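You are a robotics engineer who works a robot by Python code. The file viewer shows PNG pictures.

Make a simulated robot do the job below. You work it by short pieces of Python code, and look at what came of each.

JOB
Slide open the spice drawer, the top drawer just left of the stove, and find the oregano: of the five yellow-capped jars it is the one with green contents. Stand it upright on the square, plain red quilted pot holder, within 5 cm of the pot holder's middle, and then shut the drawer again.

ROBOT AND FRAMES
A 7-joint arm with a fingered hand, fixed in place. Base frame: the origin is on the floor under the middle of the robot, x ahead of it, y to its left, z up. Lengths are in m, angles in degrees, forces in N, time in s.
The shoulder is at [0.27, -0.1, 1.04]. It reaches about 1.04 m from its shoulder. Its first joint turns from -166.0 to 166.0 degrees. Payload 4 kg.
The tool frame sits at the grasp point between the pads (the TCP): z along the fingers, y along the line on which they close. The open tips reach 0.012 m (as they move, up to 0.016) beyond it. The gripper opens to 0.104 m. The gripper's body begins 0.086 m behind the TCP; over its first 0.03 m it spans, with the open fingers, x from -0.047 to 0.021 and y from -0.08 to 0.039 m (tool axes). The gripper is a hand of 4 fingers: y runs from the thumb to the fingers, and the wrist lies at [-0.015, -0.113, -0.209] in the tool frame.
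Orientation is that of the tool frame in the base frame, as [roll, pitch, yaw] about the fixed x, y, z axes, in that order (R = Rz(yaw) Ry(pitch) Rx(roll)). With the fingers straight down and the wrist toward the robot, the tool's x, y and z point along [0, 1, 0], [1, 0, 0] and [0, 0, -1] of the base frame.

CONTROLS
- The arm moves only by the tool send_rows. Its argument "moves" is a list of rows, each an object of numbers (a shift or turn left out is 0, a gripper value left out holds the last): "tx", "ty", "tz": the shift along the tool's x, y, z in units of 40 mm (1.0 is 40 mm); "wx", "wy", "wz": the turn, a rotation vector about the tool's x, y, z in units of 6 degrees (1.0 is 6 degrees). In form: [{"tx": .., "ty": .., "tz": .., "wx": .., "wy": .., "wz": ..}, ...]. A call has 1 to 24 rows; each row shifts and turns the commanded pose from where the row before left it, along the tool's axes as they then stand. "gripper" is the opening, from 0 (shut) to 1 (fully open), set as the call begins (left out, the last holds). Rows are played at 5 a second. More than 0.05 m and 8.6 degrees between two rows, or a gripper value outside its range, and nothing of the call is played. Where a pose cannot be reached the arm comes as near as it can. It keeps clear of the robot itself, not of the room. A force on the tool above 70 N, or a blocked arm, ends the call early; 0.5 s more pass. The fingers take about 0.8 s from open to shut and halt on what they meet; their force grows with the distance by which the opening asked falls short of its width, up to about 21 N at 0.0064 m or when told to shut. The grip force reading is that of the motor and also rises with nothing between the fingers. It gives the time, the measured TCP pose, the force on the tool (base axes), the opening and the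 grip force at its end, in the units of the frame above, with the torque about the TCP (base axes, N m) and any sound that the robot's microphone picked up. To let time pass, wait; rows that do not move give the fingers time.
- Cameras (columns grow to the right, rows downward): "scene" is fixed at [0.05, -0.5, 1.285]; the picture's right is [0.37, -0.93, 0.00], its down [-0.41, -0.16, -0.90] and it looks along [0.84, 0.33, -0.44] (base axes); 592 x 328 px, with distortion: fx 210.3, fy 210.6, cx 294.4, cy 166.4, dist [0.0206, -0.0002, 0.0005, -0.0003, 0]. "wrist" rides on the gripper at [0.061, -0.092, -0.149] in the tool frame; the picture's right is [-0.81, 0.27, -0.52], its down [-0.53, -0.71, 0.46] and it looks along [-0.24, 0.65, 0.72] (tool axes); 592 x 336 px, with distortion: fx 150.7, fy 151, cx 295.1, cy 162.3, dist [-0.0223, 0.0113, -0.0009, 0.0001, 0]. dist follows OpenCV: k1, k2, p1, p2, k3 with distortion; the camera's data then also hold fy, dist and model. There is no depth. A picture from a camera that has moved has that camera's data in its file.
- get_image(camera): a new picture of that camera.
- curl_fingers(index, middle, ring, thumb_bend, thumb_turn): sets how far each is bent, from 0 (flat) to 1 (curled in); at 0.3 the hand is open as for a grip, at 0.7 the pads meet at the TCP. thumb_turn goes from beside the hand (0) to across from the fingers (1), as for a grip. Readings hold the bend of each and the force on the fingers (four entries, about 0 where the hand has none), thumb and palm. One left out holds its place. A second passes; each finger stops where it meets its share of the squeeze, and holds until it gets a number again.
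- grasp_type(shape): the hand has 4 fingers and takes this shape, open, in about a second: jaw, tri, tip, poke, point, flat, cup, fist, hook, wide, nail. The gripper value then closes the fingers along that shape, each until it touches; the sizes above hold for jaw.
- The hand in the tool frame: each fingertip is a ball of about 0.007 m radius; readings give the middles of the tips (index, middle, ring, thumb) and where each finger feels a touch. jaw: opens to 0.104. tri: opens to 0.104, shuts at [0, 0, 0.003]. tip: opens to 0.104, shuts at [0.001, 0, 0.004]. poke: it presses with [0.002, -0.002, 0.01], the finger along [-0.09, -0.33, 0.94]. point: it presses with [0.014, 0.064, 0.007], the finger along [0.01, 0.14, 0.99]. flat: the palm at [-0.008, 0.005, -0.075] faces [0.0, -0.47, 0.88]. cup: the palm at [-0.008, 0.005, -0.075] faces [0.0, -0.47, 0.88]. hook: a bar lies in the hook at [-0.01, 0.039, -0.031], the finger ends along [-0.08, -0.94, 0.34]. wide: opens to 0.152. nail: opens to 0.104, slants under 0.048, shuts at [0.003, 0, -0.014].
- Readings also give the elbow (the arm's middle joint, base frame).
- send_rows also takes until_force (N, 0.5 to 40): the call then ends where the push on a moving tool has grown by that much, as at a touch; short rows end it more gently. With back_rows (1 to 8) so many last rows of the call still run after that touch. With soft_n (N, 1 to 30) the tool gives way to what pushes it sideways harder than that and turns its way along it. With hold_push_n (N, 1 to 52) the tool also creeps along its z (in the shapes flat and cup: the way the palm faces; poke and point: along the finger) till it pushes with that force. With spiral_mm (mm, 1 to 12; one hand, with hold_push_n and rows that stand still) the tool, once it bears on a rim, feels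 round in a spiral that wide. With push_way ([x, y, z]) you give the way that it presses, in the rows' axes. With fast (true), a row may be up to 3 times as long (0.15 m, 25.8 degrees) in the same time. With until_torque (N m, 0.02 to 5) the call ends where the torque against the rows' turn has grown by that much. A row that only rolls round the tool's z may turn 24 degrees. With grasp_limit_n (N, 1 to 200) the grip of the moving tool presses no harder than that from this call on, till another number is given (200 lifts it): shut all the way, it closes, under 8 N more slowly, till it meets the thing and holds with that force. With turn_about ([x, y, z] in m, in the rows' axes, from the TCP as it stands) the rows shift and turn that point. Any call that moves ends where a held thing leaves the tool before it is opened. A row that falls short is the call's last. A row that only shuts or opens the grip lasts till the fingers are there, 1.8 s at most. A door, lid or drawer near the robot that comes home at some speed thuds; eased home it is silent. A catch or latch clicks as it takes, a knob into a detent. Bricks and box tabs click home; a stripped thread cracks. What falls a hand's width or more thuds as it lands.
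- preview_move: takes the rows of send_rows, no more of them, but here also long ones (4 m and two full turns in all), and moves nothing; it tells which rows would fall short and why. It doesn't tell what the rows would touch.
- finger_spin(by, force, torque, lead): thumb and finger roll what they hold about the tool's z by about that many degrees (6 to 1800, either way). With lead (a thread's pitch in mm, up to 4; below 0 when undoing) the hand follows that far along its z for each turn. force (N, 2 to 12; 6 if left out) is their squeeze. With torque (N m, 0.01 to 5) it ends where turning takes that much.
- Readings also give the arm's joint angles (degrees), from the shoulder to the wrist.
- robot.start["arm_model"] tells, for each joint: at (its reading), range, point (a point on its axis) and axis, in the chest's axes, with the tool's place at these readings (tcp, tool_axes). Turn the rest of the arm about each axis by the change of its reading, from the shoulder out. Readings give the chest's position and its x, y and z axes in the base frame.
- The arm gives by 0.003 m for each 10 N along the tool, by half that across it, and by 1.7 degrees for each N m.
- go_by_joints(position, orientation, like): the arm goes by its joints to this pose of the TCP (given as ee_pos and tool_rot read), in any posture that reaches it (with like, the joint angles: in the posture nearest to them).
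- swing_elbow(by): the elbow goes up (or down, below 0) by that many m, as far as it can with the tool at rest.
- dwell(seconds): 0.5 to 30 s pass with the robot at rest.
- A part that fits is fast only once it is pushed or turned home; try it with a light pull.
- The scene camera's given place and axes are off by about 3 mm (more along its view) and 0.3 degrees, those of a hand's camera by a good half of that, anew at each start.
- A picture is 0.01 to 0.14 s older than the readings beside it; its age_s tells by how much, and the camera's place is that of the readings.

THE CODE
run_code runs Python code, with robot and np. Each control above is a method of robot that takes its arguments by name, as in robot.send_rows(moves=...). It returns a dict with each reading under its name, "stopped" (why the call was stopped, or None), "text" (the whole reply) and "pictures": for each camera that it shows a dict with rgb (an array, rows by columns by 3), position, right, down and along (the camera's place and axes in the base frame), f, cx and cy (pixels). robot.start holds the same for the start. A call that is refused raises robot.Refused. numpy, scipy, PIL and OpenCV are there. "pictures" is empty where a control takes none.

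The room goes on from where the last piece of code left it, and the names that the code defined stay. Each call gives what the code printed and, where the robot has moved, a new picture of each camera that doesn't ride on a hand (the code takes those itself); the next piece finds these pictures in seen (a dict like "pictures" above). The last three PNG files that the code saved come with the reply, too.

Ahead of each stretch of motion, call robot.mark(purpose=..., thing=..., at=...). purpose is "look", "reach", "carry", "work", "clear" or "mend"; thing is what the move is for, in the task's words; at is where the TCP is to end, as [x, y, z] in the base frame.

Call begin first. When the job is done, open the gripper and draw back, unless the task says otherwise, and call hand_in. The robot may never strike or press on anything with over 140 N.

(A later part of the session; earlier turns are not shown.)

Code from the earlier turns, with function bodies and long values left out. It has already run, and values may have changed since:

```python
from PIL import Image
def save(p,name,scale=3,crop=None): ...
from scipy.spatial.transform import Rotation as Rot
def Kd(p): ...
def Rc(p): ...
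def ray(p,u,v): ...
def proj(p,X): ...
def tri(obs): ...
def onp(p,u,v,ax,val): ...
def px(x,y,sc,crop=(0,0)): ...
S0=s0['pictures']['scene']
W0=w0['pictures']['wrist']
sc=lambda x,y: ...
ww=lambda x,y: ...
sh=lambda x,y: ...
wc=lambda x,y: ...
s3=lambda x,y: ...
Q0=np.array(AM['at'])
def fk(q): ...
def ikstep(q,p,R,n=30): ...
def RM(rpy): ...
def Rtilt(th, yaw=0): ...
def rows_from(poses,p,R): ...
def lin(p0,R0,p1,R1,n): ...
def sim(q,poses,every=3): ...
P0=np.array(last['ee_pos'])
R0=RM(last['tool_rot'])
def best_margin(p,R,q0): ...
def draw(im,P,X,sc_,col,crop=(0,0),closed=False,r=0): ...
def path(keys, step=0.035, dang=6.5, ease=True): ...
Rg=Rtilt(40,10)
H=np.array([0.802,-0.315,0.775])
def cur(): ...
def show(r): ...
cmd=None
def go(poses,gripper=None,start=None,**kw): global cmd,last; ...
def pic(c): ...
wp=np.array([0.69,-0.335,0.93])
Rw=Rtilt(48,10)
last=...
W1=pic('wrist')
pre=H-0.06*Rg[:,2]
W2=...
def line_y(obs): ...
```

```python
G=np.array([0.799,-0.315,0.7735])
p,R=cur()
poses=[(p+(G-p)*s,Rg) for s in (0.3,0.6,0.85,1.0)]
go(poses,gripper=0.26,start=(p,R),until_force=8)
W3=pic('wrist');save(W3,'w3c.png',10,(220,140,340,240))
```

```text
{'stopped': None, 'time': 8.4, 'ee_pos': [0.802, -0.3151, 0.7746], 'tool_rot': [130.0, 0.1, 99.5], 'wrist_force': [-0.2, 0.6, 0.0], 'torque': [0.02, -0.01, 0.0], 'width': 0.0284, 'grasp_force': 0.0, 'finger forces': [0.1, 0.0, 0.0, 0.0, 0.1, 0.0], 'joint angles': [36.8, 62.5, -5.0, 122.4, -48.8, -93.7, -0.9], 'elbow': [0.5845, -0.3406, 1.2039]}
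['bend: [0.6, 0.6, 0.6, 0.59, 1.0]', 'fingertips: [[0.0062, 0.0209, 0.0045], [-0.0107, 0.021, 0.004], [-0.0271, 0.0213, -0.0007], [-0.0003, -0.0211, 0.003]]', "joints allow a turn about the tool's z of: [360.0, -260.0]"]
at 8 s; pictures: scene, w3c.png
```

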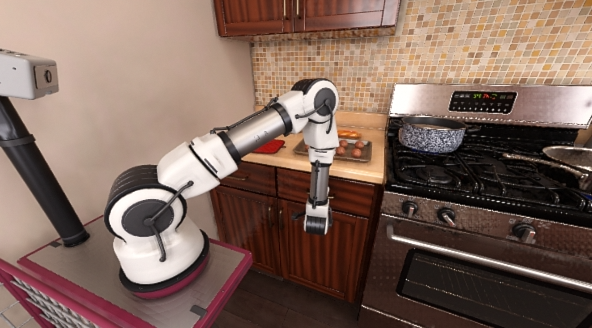

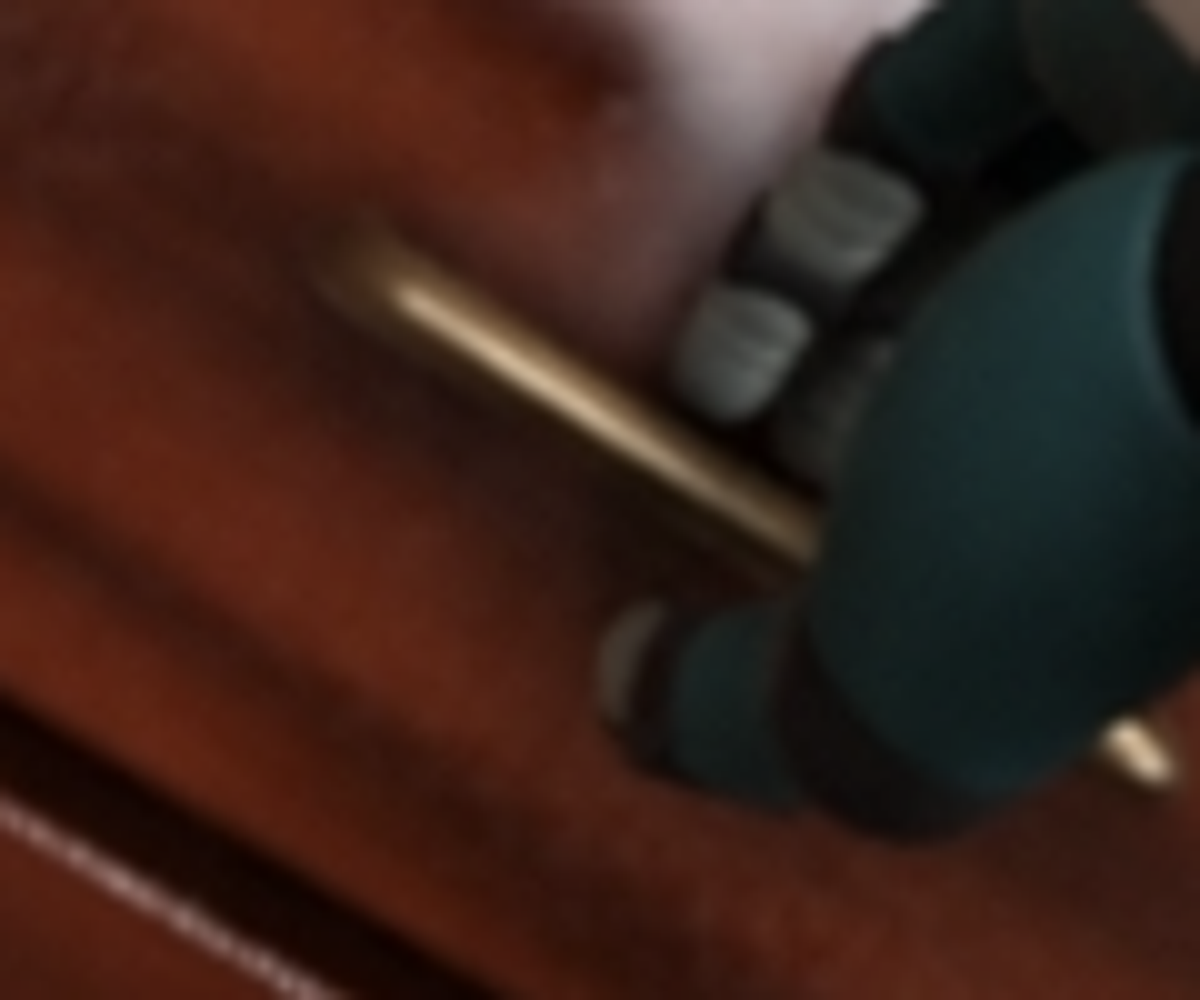

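```python
cmd=cur()
go([cmd],gripper=0.0)
W4=pic('wrist');save(W4,'w4c.png',10,(220,140,340,240))
p,R=cmd
print(robot.preview_move(moves=rows_from(lin(p,R,p-[0.32,0,0],R,16),p,R))['text'])
```

```text
{'stopped': None, 'time': 10.3, 'ee_pos': [0.8015, -0.3159, 0.7727], 'tool_rot': [130.0, 0.0, 99.3], 'wrist_force': [1.2, -1.9, -1.6], 'torque': [0.09, -0.06, -0.06], 'width': 0.0018, 'grasp_force': 21.0, 'finger forces': [12.3, 1.6, 0.9, 0.0, 18.8, 0.0], 'joint angles': [36.8, 62.7, -4.9, 122.3, -48.6, -93.6, -0.9], 'elbow': [0.5865, -0.3395, 1.2016]}
['mean force: [1.2, -0.37, -0.17]', 'bend: [0.71, 0.73, 0.72, 0.67, 1.0]', 'fingertips: [[0.0121, 0.0023, 0.0021], [-0.0116, 0.0004, 0.0011], [-0.027, -0.0009, -0.0012], [0.0019, -0.0091, 0.0023]]', 'touch: [[0.013, 0.0031, -0.004], [-0.0095, -0.0023, -0.0047], [-0.0263, -0.0019, -0.007], [0.0012, -0.0068, -0.0064]]', "joints allow a turn about the tool's z of: [360.0, -260.0]"]
every row is in reach
fingertips at the last pose, as now bent (base frame): [[0.484, -0.303, 0.773], [0.485, -0.326, 0.772], [0.485, -0.342, 0.772], [0.477, -0.314, 0.764]]
at 10 s; pictures: scene, w4c.png
```

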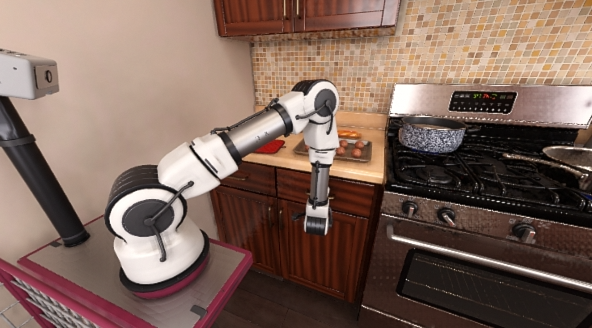

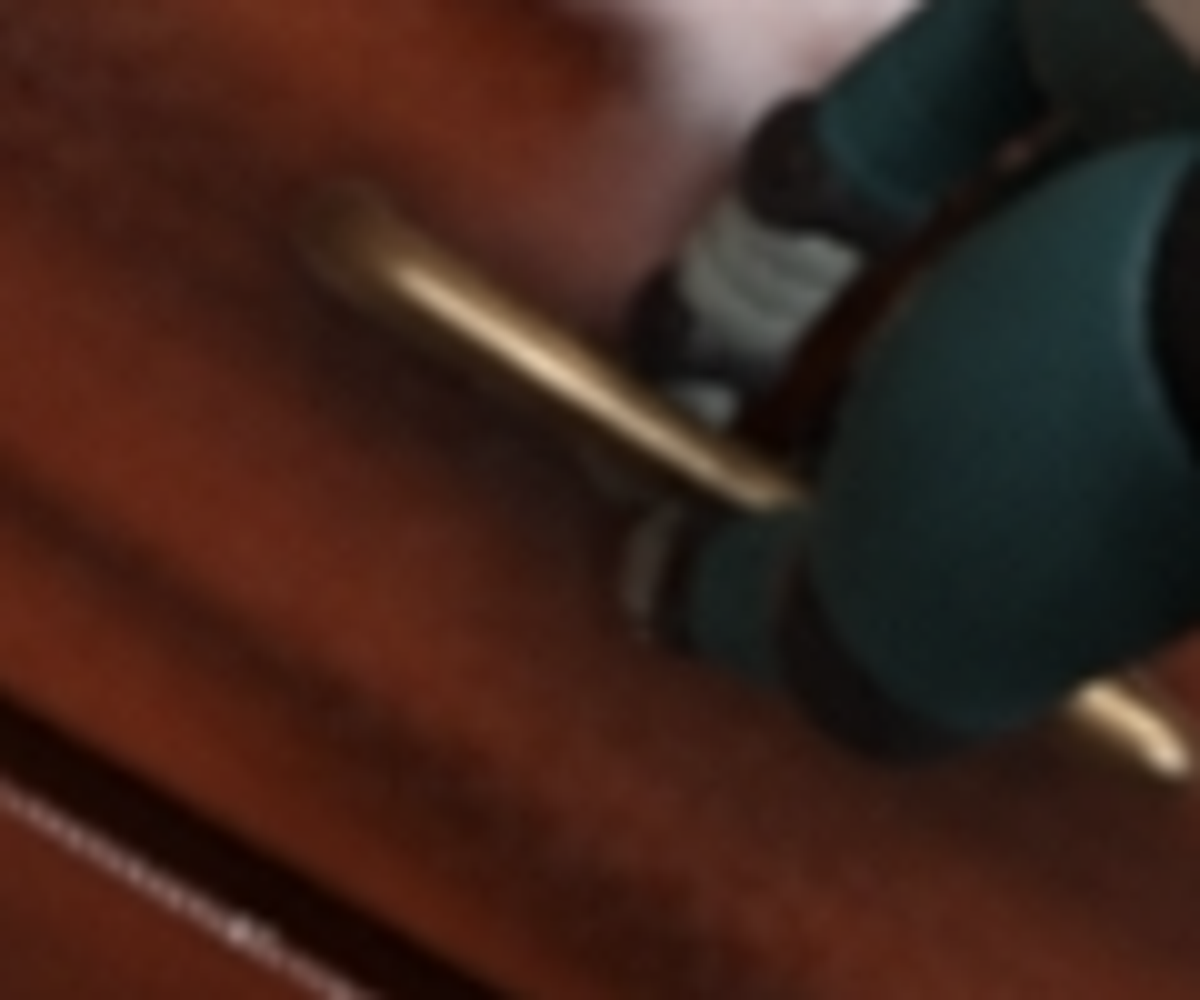

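```python
def smooth(p0,R0,p1,R1,n,ramp=3):
    w=np.ones(n)
    for i in range(min(ramp,n//2)): w[i]=w[-1-i]=(i+1)/(ramp+1)
    rv=Rot.from_matrix(R0.T@R1).as_rotvec()
    return [(p0+(p1-p0)*s,R0@Rot.from_rotvec(rv*s).as_matrix()) for s in np.cumsum(w)/w.sum()]
p,R=cmd; Gcmd=(p.copy(),R.copy())
tgt=p-np.array([0.24,0,0])
robot.mark(purpose='work',thing='spice drawer',at=tgt.tolist())
go(smooth(p,R,tgt,R,18,4))
W5=pic('wrist');S5=pic('scene');save(W5,'w5.png',3);save(S5,'s5.png',7,(220,140,450,300))
```

```text
{'stopped': None, 'time': 14.3, 'ee_pos': [0.5625, -0.3156, 0.7708], 'tool_rot': [129.8, 0.2, 99.4], 'wrist_force': [3.6, 1.5, -3.7], 'torque': [0.02, -0.05, -0.03], 'width': 0.0, 'grasp_force': 20.8, 'finger forces': [11.8, 3.2, 0.7, 0.1, 20.0, 0.0], 'joint angles': [68.0, 66.8, -7.5, 140.0, -83.3, -97.9, -25.7], 'elbow': [0.4154, -0.477, 1.1733]}
['bend: [0.71, 0.73, 0.72, 0.67, 1.0]', 'fingertips: [[0.0024, 0.0032, 0.0028], [-0.0099, -0.0009, 0.002], [-0.027, -0.0009, -0.0012], [-0.0005, -0.0077, 0.0004]]', 'touch: [[0.0042, 0.0017, -0.0037], [-0.0078, -0.0017, -0.0024], [-0.0268, -0.001, -0.0073], [0.0003, -0.0052, -0.0051]]', "joints allow a turn about the tool's z of: [10.0, -170.0]"]
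at 14 s; pictures: scene, w5.png, s5.png
```

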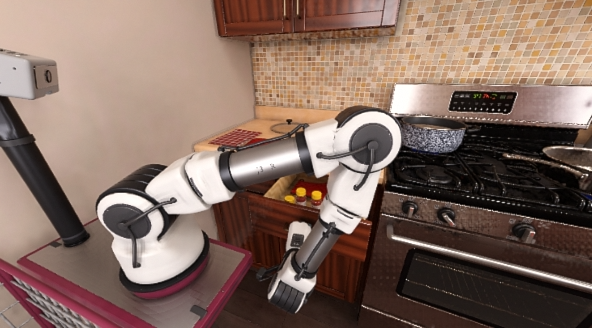

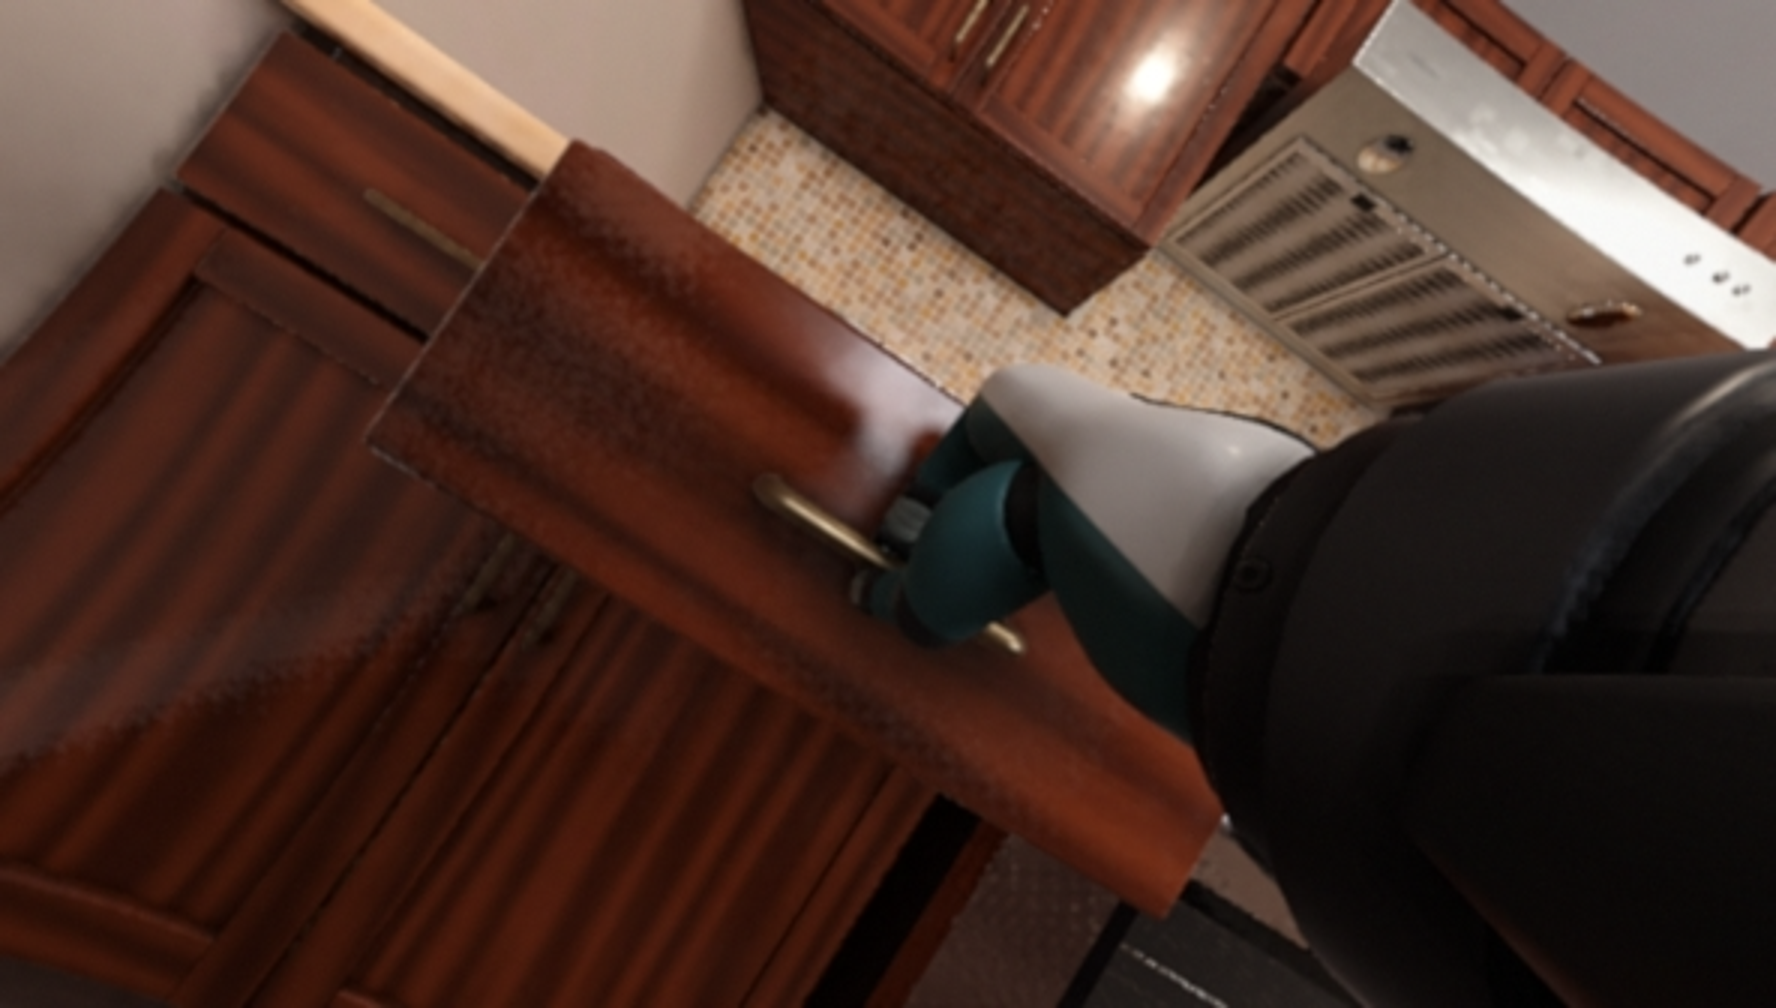

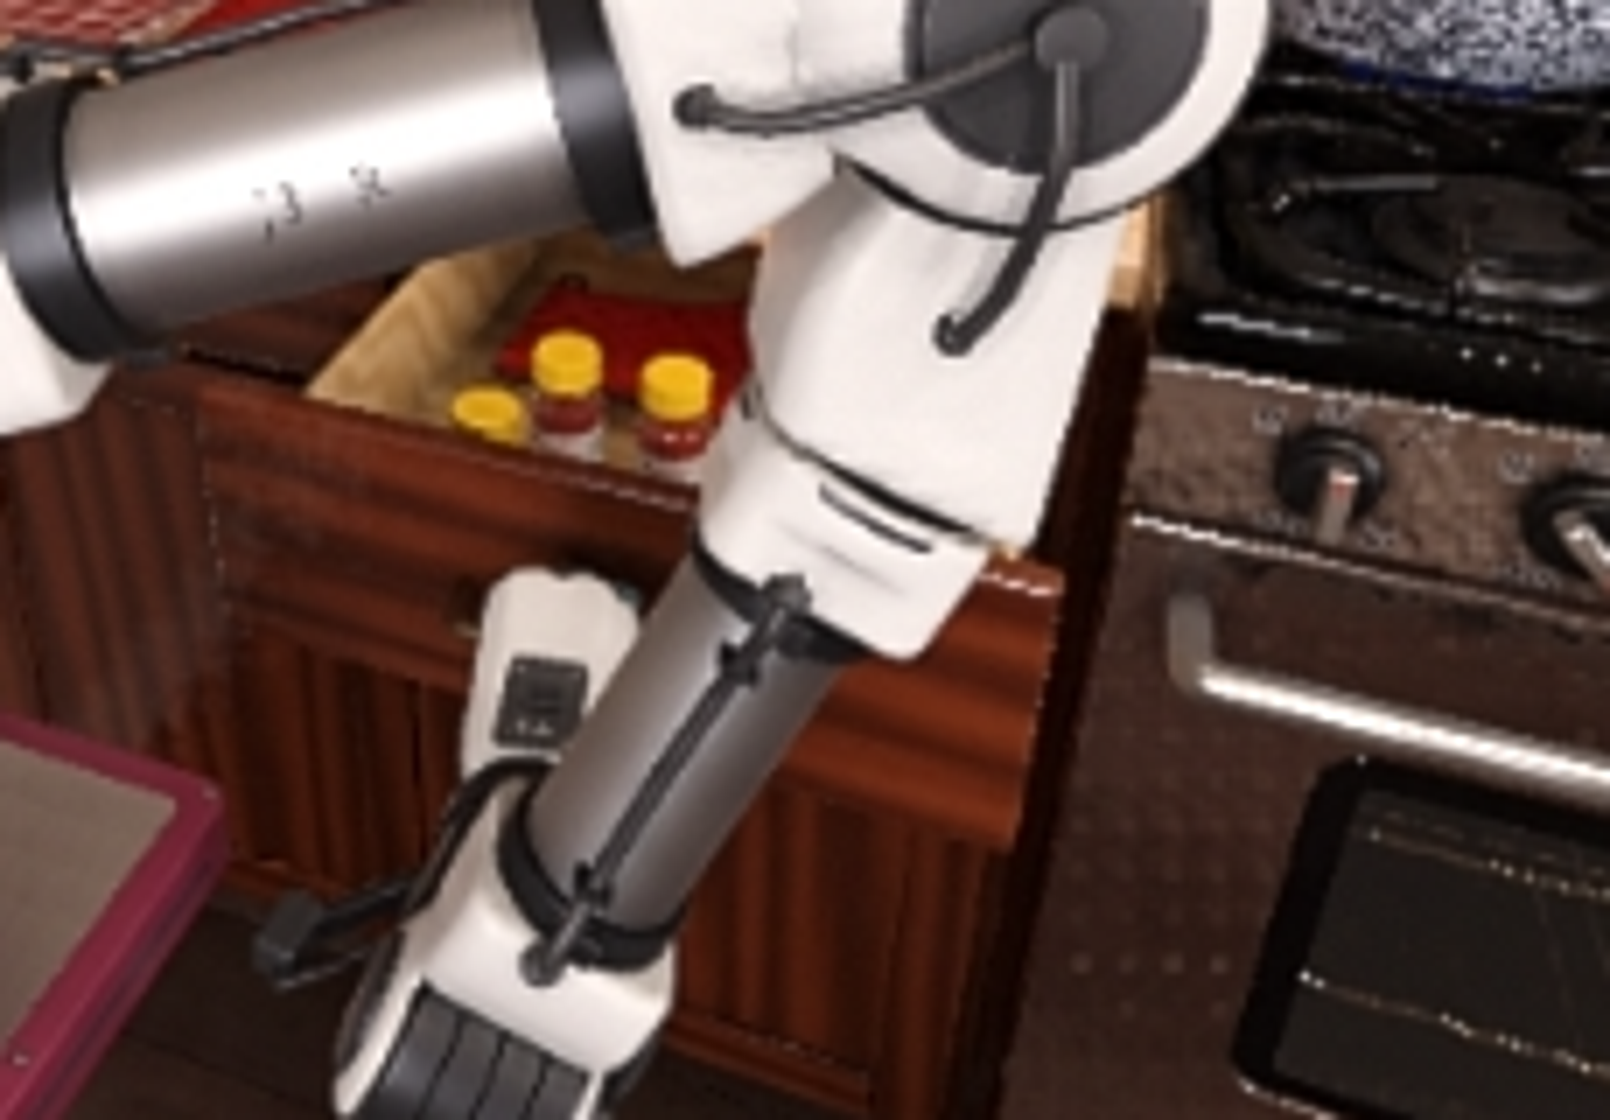

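```python
c5=lambda x,y:px(x,y,7,(220,140))
for z in (0.79,0.81,0.83):
    print(z,[onp(S5,*c5(*a),2,z) for a in ((488,403),(567,347),(677,369))])
    print('  capw',np.linalg.norm(onp(S5,*c5(531,347),2,z)-onp(S5,*c5(602,347),2,z)))
print('front TL',onp(S5,*c5(197,388),2,0.854),'TR',onp(S5,*c5(1060,592),2,0.854))
for z in (0.71,0.73): print('red thing',onp(S5,*c5(497,365),2,z),onp(S5,*c5(560,285),2,z))
save(S5,'s5c.png',16,(255,160,345,220))
```

```text
0.79 [array([ 0.7181, -0.2147,  0.79  ]), array([ 0.7931, -0.2371,  0.79  ]), array([ 0.7942, -0.3084,  0.79  ])]
  capw 0.044598083322711875
0.81 [array([ 0.6911, -0.2262,  0.81  ]), array([ 0.7631, -0.2477,  0.81  ]), array([ 0.7641, -0.3161,  0.81  ])]
  capw 0.04279614056219826
0.83 [array([ 0.6641, -0.2378,  0.83  ]), array([ 0.7331, -0.2583,  0.83  ]), array([ 0.734 , -0.3239,  0.83  ])]
  capw 0.040994197801684694
front TL [ 0.5891 -0.1049  0.854 ] TR [ 0.5911 -0.5331  0.854 ]
red thing [ 0.8723 -0.1562  0.71  ] [ 0.9966 -0.1585  0.71  ]
red thing [ 0.8437 -0.1682  0.73  ] [ 0.9637 -0.1704  0.73  ]
at 14 s; pictures: s5c.png
```

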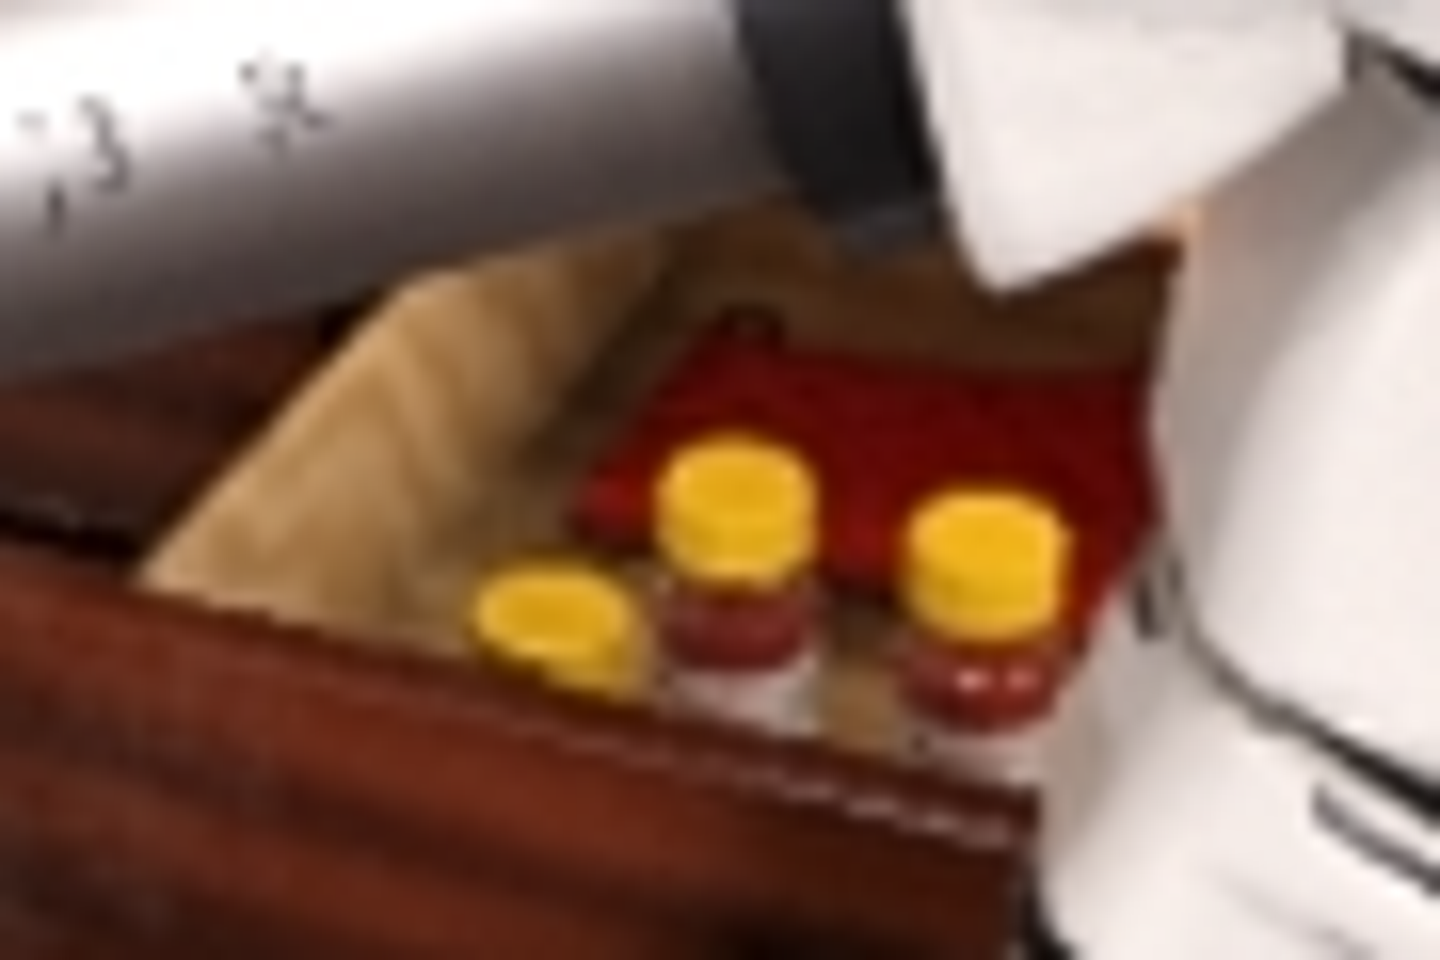

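```python
p,R=cmd
tgt=p-np.array([0.07,0,0])
robot.mark(purpose='work',thing='spice drawer',at=tgt.tolist())
go(smooth(p,R,tgt,R,6,1),until_force=12)
W6=pic('wrist');S6=pic('scene');save(S6,'s6.png',7,(200,150,430,320))
```

```text
{'stopped': None, 'time': 17.6, 'ee_pos': [0.493, -0.3151, 0.7691], 'tool_rot': [129.7, 0.1, 99.5], 'wrist_force': [2.4, 2.6, -4.5], 'torque': [0.01, -0.1, 0.0], 'width': 0.0, 'grasp_force': 20.8, 'finger forces': [11.9, 0.0, 1.0, 0.0, 22.7, 0.1], 'joint angles': [78.1, 68.0, -11.5, 140.9, -95.5, -96.1, -29.3], 'elbow': [0.3485, -0.5034, 1.1609]}
['bend: [0.71, 0.73, 0.72, 0.69, 1.0]', 'fingertips: [[0.0026, 0.0022, 0.0033], [-0.01, -0.0019, 0.002], [-0.0266, -0.0027, -0.0009], [-0.0007, -0.0073, 0.0023]]', 'touch: [[0.0029, 0.0012, -0.0042], -, [-0.0279, -0.002, -0.0083], [-0.0017, -0.0044, -0.0052]]', "joints allow a turn about the tool's z of: [10.0, -150.0]"]
at 18 s; pictures: scene, s6.png
```

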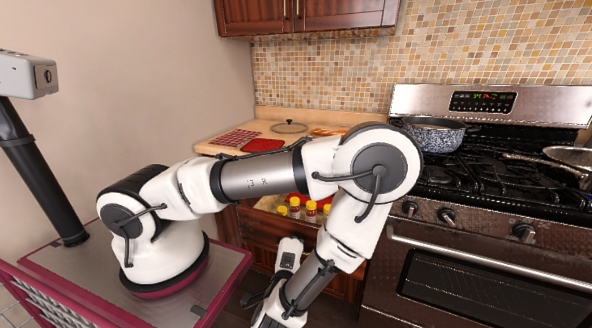

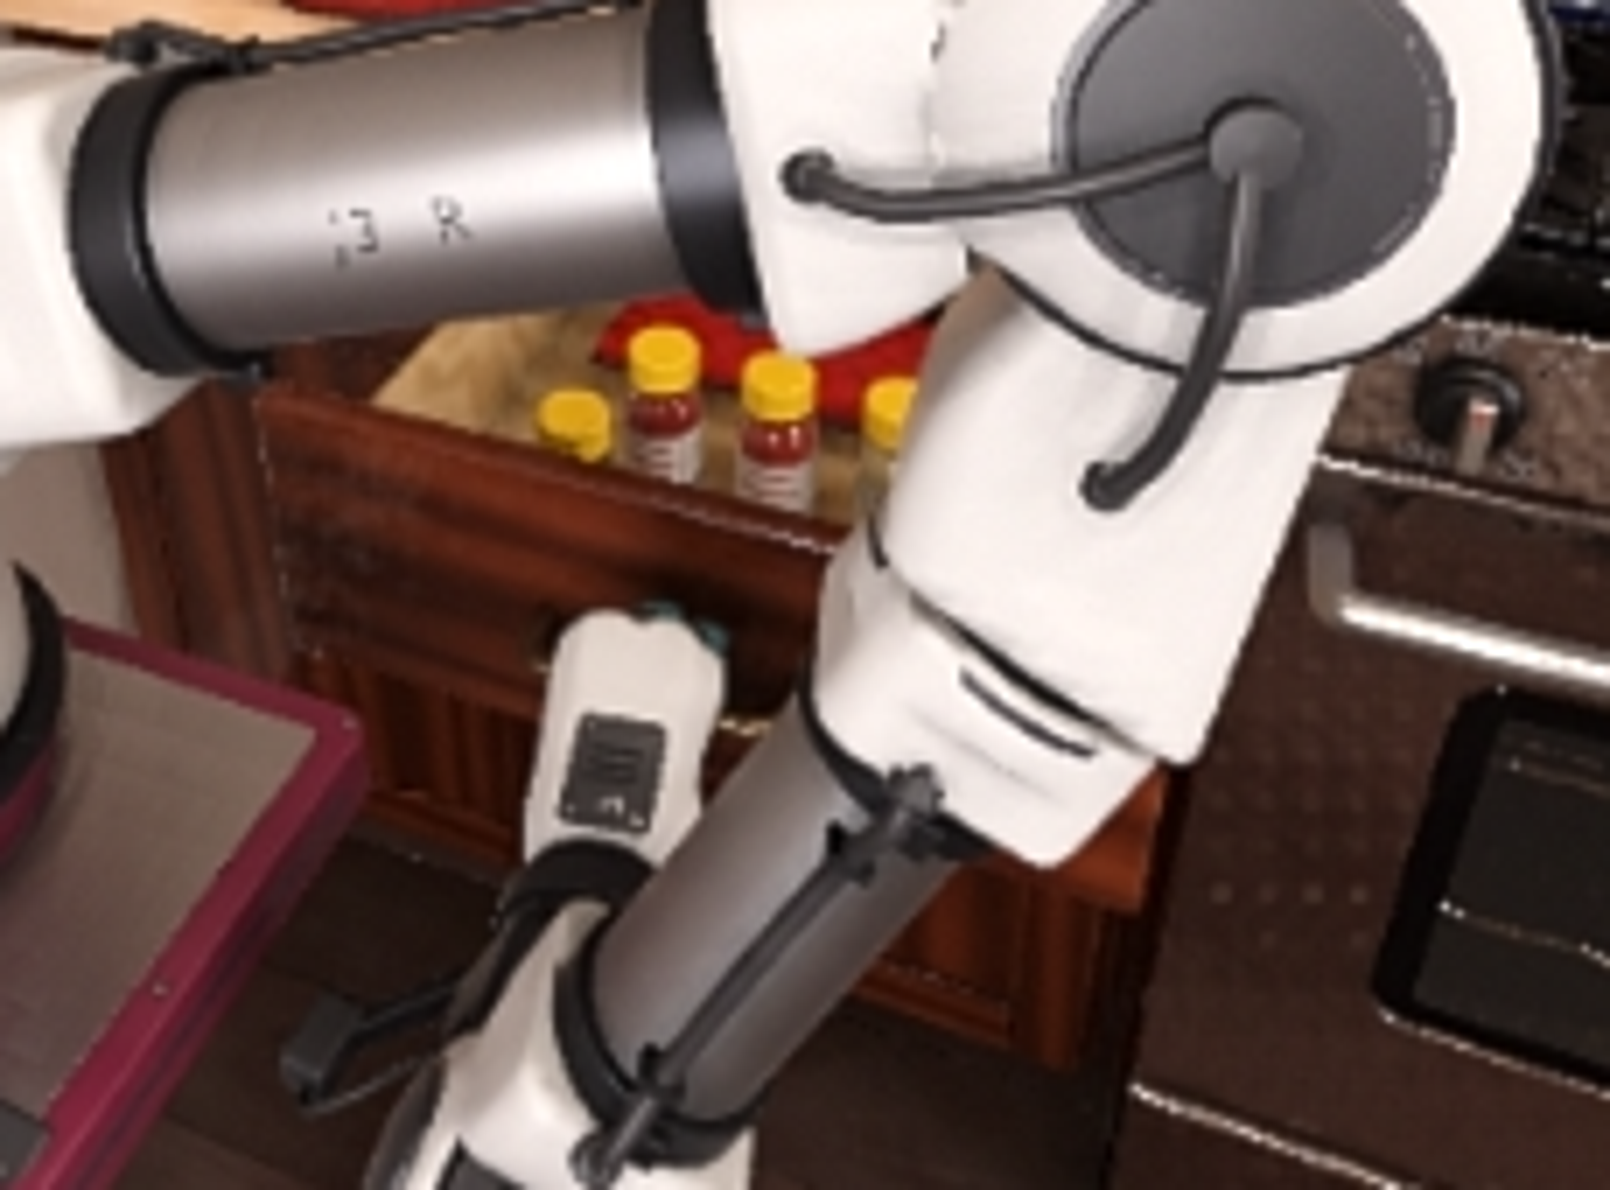

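```python
c6=lambda x,y:px(x,y,7,(200,150))
S5s=dict(S5);S5s['position']=S5['position']+np.array([-0.0695,0,0])
for a,b in (((488,403),(574,406)),((567,347),(664,340)),((677,369),(779,367))):
    print(tri([(S5s,*c5(*a)),(S6,*c6(*b))]))
for z in (0.81,0.82): print(z,[onp(S6,*c6(*a),2,z) for a in ((574,406),(664,340),(779,367),(901,393))])
save(S6,'s6c.png',20,(265,185,345,235))
print(S6['rgb'][213:222,322:329])
```

```text
(array([ 0.5944, -0.2377,  0.8302]), [0.0002, 0.0002])
(array([ 0.6791, -0.2528,  0.8196]), [0.0, 0.0])
(array([ 0.6597, -0.3249,  0.8333]), [0.0002, 0.0002])
0.81 [array([ 0.6188, -0.2258,  0.81  ]), array([ 0.6921, -0.2477,  0.81  ]), array([ 0.6913, -0.3156,  0.81  ]), array([ 0.6927, -0.383 ,  0.81  ])]
0.82 [array([ 0.6068, -0.2316,  0.82  ]), array([ 0.6786, -0.2531,  0.82  ]), array([ 0.6778, -0.3195,  0.82  ]), array([ 0.6792, -0.3855,  0.82  ])]
[[[ 90  57  28]
  [119  83  45]
  [132  93  38]
  [157 114  41]
  [180 136  53]
  [188 146  70]
  [179 143  90]]

 [[ 95  61  32]
  [127  94  60]
  [135 102  59]
  [139 104  51]
  [138 102  44]
  [140 106  53]
  [163 133  96]]

 [[110  76  44]
  [129  97  63]
  [137 106  68]
  [147 116  74]
  [138 107  65]
  [134 105  70]
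  [160 135 111]]

 [[136 101  67]
  [128  96  62]
  [136 106  70]
  [142 112  74]
  [150 121  86]
  [183 158 131]
  [180 158 140]]

 [[130  96  63]
  [116  86  54]
  [124  96  62]
  [132 104  69]
  [140 114  82]
  [178 155 131]
  [178 159 145]]

 [[115  85  54]
  [107  81  51]
  [110  85  55]
  [115  90  58]
  [124 100  71]
  [163 141 120]
  [184 166 153]]

 [[108  81  53]
  [107  84  59]
  [104  81  56]
  [106  83  56]
  [111  88  64]
  [159 138 121]
  [190 173 162]]

 [[109  83  58]
  [103  82  60]
  [110  89  69]
  [104  82  62]
  [113  91  74]
  [177 158 144]
  [197 182 172]]

 [[114  88  64]
  [103  82  62]
  [108  87  69]
  [ 95  74  58]
  [131 111  98]
  [186 168 158]
  [203 189 181]]]
at 18 s; pictures: s6c.png
```

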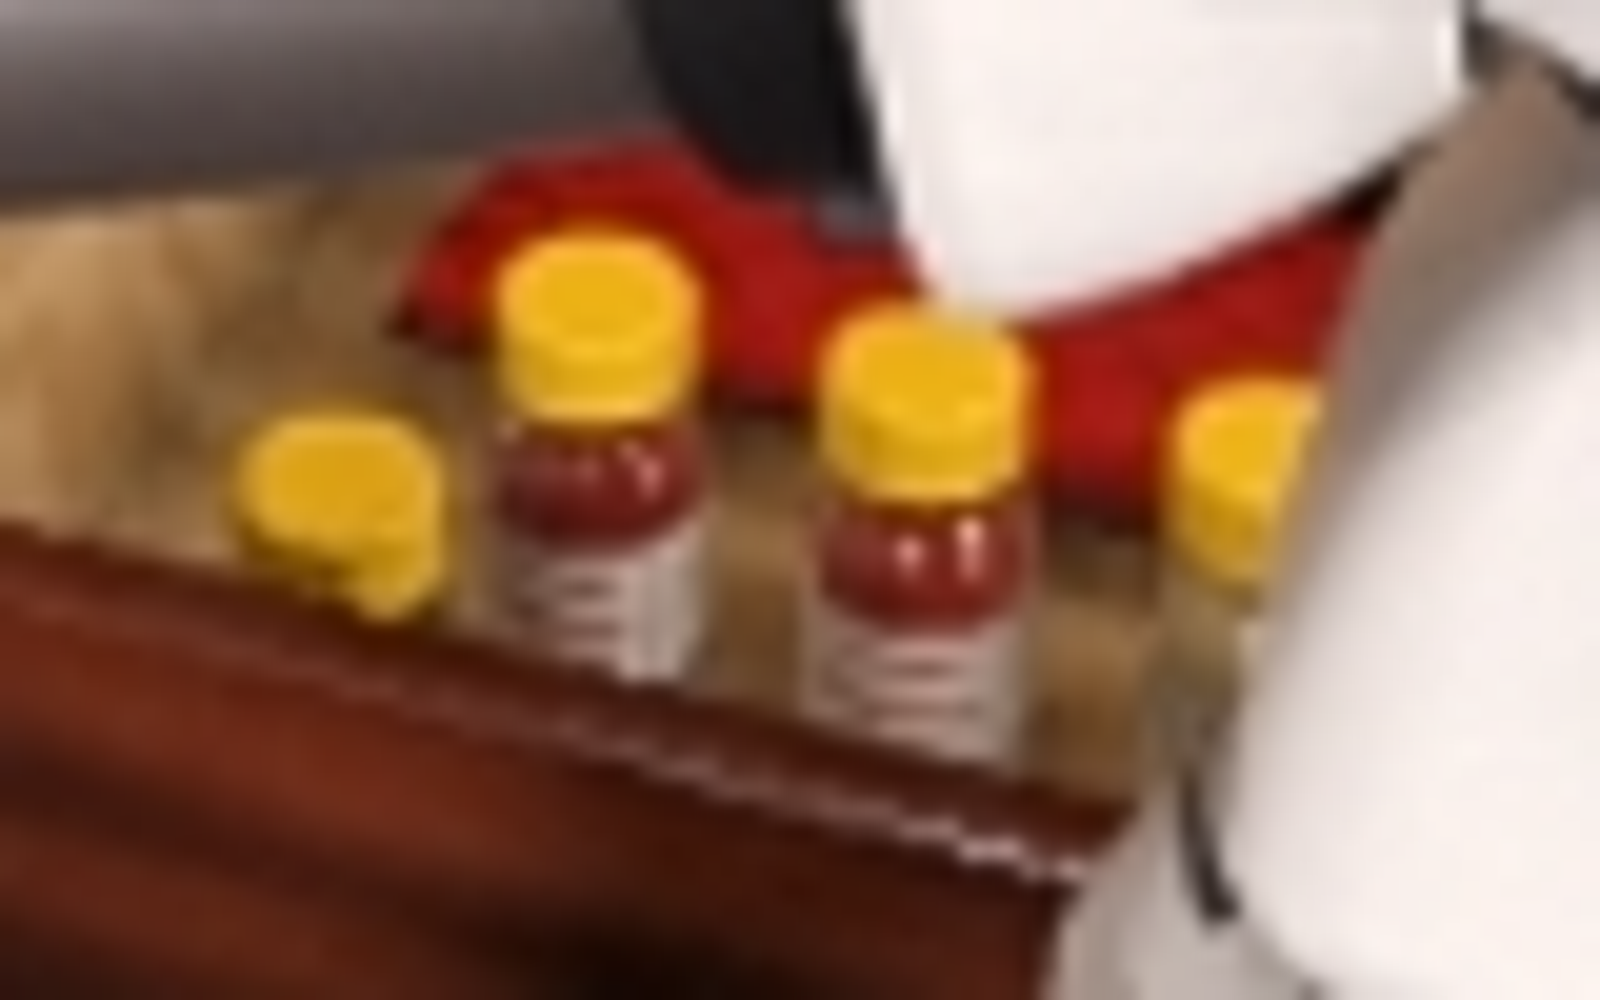

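```python
p,R=cmd;print(p)
k1=(p-0.04*R[:,2],R)
keys=[(p,R),k1,(np.array([0.462,-0.375,0.885]),Rtilt(50,16)),(np.array([0.535,-0.40,0.945]),Rtilt(68,14)),(np.array([0.635,-0.39,0.94]),Rtilt(84,6))]
posesA=path(keys,step=0.03,dang=5.5);print(len(posesA))
q=np.array(last['joint angles'])
for pp,RR in posesA:
    q,e=ikstep(q,pp,RR);P=fk(q)[2];print(pp,q.round(0),round(e,4),'tip',(pp+RR@[-0.02,0.03,0.011]).round(3),'cam',(pp+RR@[0.061,-0.092,-0.149]).round(3),'elb',P[3].round(2))
print(robot.preview_move(moves=rows_from(posesA,p,R))['text'])
```

```text
[ 0.492  -0.3151  0.7746]
14
[ 0.4828 -0.3157  0.7813] [ 79.  66. -13. 142. -97. -96. -29.] 0.0 tip [ 0.513 -0.331  0.797] cam [ 0.302 -0.284  0.807] elb [ 0.34 -0.5   1.17]
[ 0.4661 -0.3184  0.7954] [  80.   64.  -15.  142. -100.  -97.  -28.] 0.0 tip [ 0.497 -0.334  0.811] cam [ 0.285 -0.287  0.821] elb [ 0.33 -0.5   1.19]
[ 0.4528 -0.3278  0.8157] [  80.   59.  -18.  143. -103.  -96.  -24.] 0.0 tip [ 0.484 -0.342  0.831] cam [ 0.272 -0.3    0.847] elb [ 0.33 -0.48  1.22]
[ 0.4487 -0.3428  0.8387] [  78.   53.  -21.  142. -105.  -95.  -17.] 0.0 tip [ 0.481 -0.356  0.852] cam [ 0.269 -0.32   0.878] elb [ 0.33 -0.46  1.27]
[ 0.4525 -0.3601  0.8628] [  75.   47.  -23.  141. -105.  -94.  -10.] 0.0 tip [ 0.486 -0.372  0.875] cam [ 0.274 -0.343  0.91 ] elb [ 0.34 -0.43  1.3 ]
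[ 0.4629 -0.3759  0.8865] [  71.   41.  -24.  139. -105.  -92.   -2.] 0.0 tip [ 0.497 -0.387  0.897] cam [ 0.287 -0.363  0.942] elb [ 0.35 -0.4   1.34]
[ 0.4786 -0.3877  0.9083] [  66.   34.  -26.  139. -103.  -88.    6.] 0.0 tip [ 0.514 -0.399  0.916] cam [ 0.308 -0.372  0.979] elb [ 0.36 -0.35  1.37]
[ 0.4986 -0.3952  0.9266] [  61.   29.  -26.  138. -102.  -82.   14.] 0.0 tip [ 0.534 -0.407  0.932] cam [ 0.334 -0.376  1.011] elb [ 0.37 -0.31  1.39]
[ 0.5217 -0.3992  0.9402] [  56.   24.  -27.  137. -101.  -75.   21.] 0.0 tip [ 0.558 -0.411  0.943] cam [ 0.365 -0.376  1.037] elb [ 0.37 -0.28  1.41]
[ 0.547  -0.4     0.9476] [ 50.  20. -26. 136. -99. -67.  28.] 0.0 tip [ 0.583 -0.412  0.947] cam [ 0.399 -0.372  1.056] elb [ 0.37 -0.25  1.42]
[ 0.5737 -0.3984  0.949 ] [ 45.  18. -25. 135. -97. -60.  34.] 0.0 tip [ 0.609 -0.412  0.946] cam [ 0.436 -0.363  1.068] elb [ 0.38 -0.23  1.43]
[ 0.6012 -0.3951  0.9462] [ 40.  18. -24. 134. -96. -52.  40.] 0.0 tip [ 0.635 -0.41   0.941] cam [ 0.474 -0.353  1.075] elb [ 0.38 -0.22  1.43]
[ 0.6237 -0.3918  0.9422] [ 36.  18. -22. 132. -96. -46.  46.] 0.0 tip [ 0.657 -0.408  0.935] cam [ 0.506 -0.345  1.078] elb [ 0.39 -0.21  1.43]
[ 0.635 -0.39   0.94 ] [ 35.  18. -22. 131. -96. -43.  49.] 0.0 tip [ 0.668 -0.407  0.932] cam [ 0.522 -0.341  1.079] elb [ 0.4  -0.21  1.43]
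every row is in reach
fingertips at the last pose, as now bent (base frame): [[0.637, -0.387, 0.935], [0.633, -0.4, 0.937], [0.635, -0.417, 0.94], [0.627, -0.391, 0.936]]
at 18 s; pictures: scene
```

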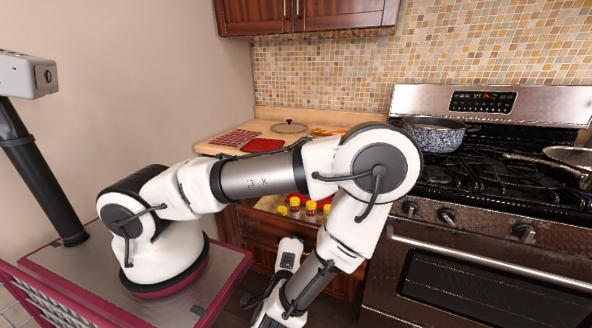

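```python
Pc=R0.T@(W0['position']-P0);Rcam=R0.T@Rc(W0)
def wcam(p,R):
    d=dict(W0);M=R@Rcam;d['position']=p+R@Pc;d['right'],d['down'],d['along']=M.T;return d
J=np.array([[0.605,-0.232],[0.675,-0.253],[0.675,-0.32],[0.675,-0.386],[0.605,-0.31],[0.605,-0.386],[0.675,-0.455]])
ims=[]
for i in (8,10,11,13):
    im=np.array(Image.fromarray(W2['rgb']).resize((592*2,336*2),Image.BICUBIC));C=wcam(*posesA[i])
    for j in J: draw(im,C,np.array([[*j,0.822],[*j,0.71]]),2,(0,255,0));draw(im,C,np.array([[*j,0.785]]),2,(0,255,255),r=8)
    draw(im,C,np.array([[0.54,-0.1,0.854],[0.54,-0.3,0.854],[0.54,-0.53,0.854]]),2,(255,255,0))
    ims.append(im[200:,300:900])
Image.fromarray(np.vstack([np.hstack(ims[:2]),np.hstack(ims[2:])])).save('ov.png')
```

```text
at 18 s; pictures: ov.png
```

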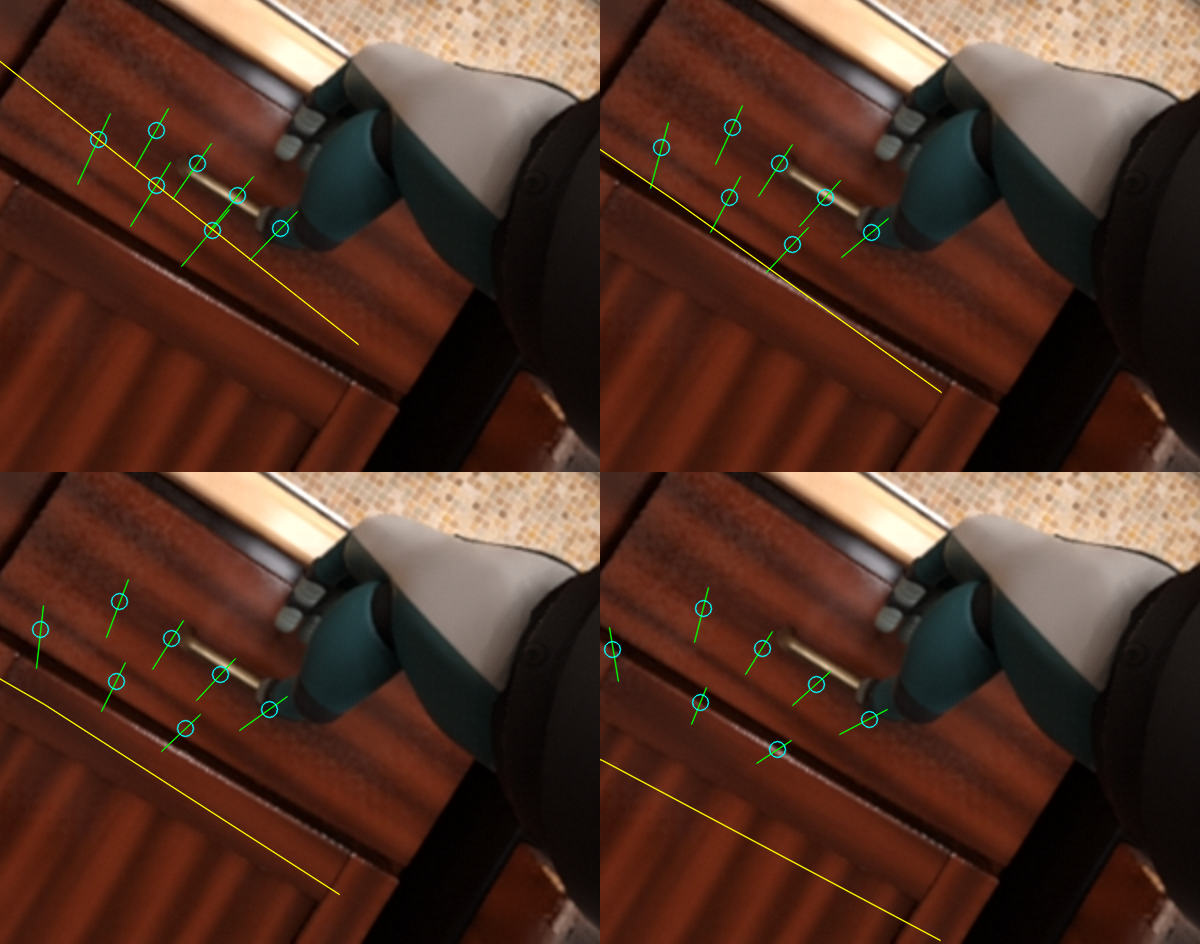

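```python
p,R=cmd
robot.mark(purpose='clear',thing='spice drawer handle',at=(p-0.04*R[:,2]).round(3).tolist())
go([(p,R),(p-0.012*R[:,2],R),(p-0.035*R[:,2],R)],gripper=0.28)
if not last['stopped']:
    robot.mark(purpose='reach',thing='oregano jar',at=[0.675,-0.386,0.81])
    keys=[cmd,(np.array([0.462,-0.375,0.885]),Rtilt(50,16)),(np.array([0.52,-0.398,0.94]),Rtilt(64,14)),(np.array([0.575,-0.398,0.949]),Rtilt(74,11))]
    poses=path(keys,step=0.03,dang=5.5)
    pv=robot.preview_move(moves=rows_from(poses,*cmd))['text'];print(pv)
    print(np.array([a for a,b in poses]))
    if pv.startswith('every row'):
        go(poses)
        W7=pic('wrist');S7=pic('scene');save(W7,'w7.png',3);save(W7,'w7c.png',9,(150,120,330,260));save(S7,'s7.png',10,(230,160,390,260))
```

```text
{'stopped': None, 'time': 19.9, 'ee_pos': [0.4677, -0.319, 0.796], 'tool_rot': [129.8, 0.1, 99.6], 'wrist_force': [-0.5, -0.2, 0.5], 'torque': [-0.01, -0.06, 0.04], 'width': 0.0314, 'grasp_force': 0.0, 'finger forces': [0.1, 0.1, 0.0, 0.0, 0.0, 0.1], 'joint angles': [80.2, 64.0, -15.0, 142.7, -100.4, -96.6, -27.8], 'elbow': [0.3274, -0.4958, 1.1912]}
['bend: [0.59, 0.58, 0.59, 0.57, 1.0]', 'fingertips: [[0.006, 0.0216, 0.0038], [-0.0109, 0.0229, 0.0039], [-0.0274, 0.0225, 0.0003], [0.0009, -0.0236, 0.0033]]', "joints allow a turn about the tool's z of: [0.0, -140.0]"]
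every row is in reach
fingertips at the last pose, as now bent (base frame): [[0.594, -0.388, 0.95], [0.598, -0.405, 0.95], [0.6, -0.421, 0.954], [0.553, -0.401, 0.939]]
[[ 0.4632 -0.3256  0.806 ]
 [ 0.459  -0.3376  0.8237]
 [ 0.4559 -0.3521  0.8458]
 [ 0.4569 -0.3654  0.8676]
 [ 0.4639 -0.3771  0.8892]
 [ 0.4778 -0.3868  0.9097]
 [ 0.4971 -0.3939  0.9273]
 [ 0.5198 -0.398   0.9399]
 [ 0.5444 -0.399   0.9463]
 [ 0.5647 -0.3985  0.9484]
 [ 0.575  -0.398   0.949 ]]
{'stopped': None, 'time': 22.6, 'ee_pos': [0.5753, -0.3983, 0.9477], 'tool_rot': [163.8, -0.3, 101.3], 'wrist_force': [0.1, 0.3, -0.2], 'torque': [-0.02, 0.02, 0.03], 'width': 0.031, 'grasp_force': 0.1, 'finger forces': [0.1, 0.0, 0.1, 0.0, 0.0, 0.0], 'joint angles': [47.5, 18.2, -22.5, 135.3, -97.5, -59.7, 33.6], 'elbow': [0.3707, -0.233, 1.4307]}
['bend: [0.59, 0.59, 0.59, 0.57, 1.0]', 'fingertips: [[0.006, 0.0216, 0.0038], [-0.0109, 0.0229, 0.0039], [-0.0274, 0.0225, 0.0003], [0.0009, -0.0236, 0.0033]]', "joints allow a turn about the tool's z of: [40.0, -270.0]"]
at 23 s; pictures: scene, w7.png, w7c.png, s7.png
```

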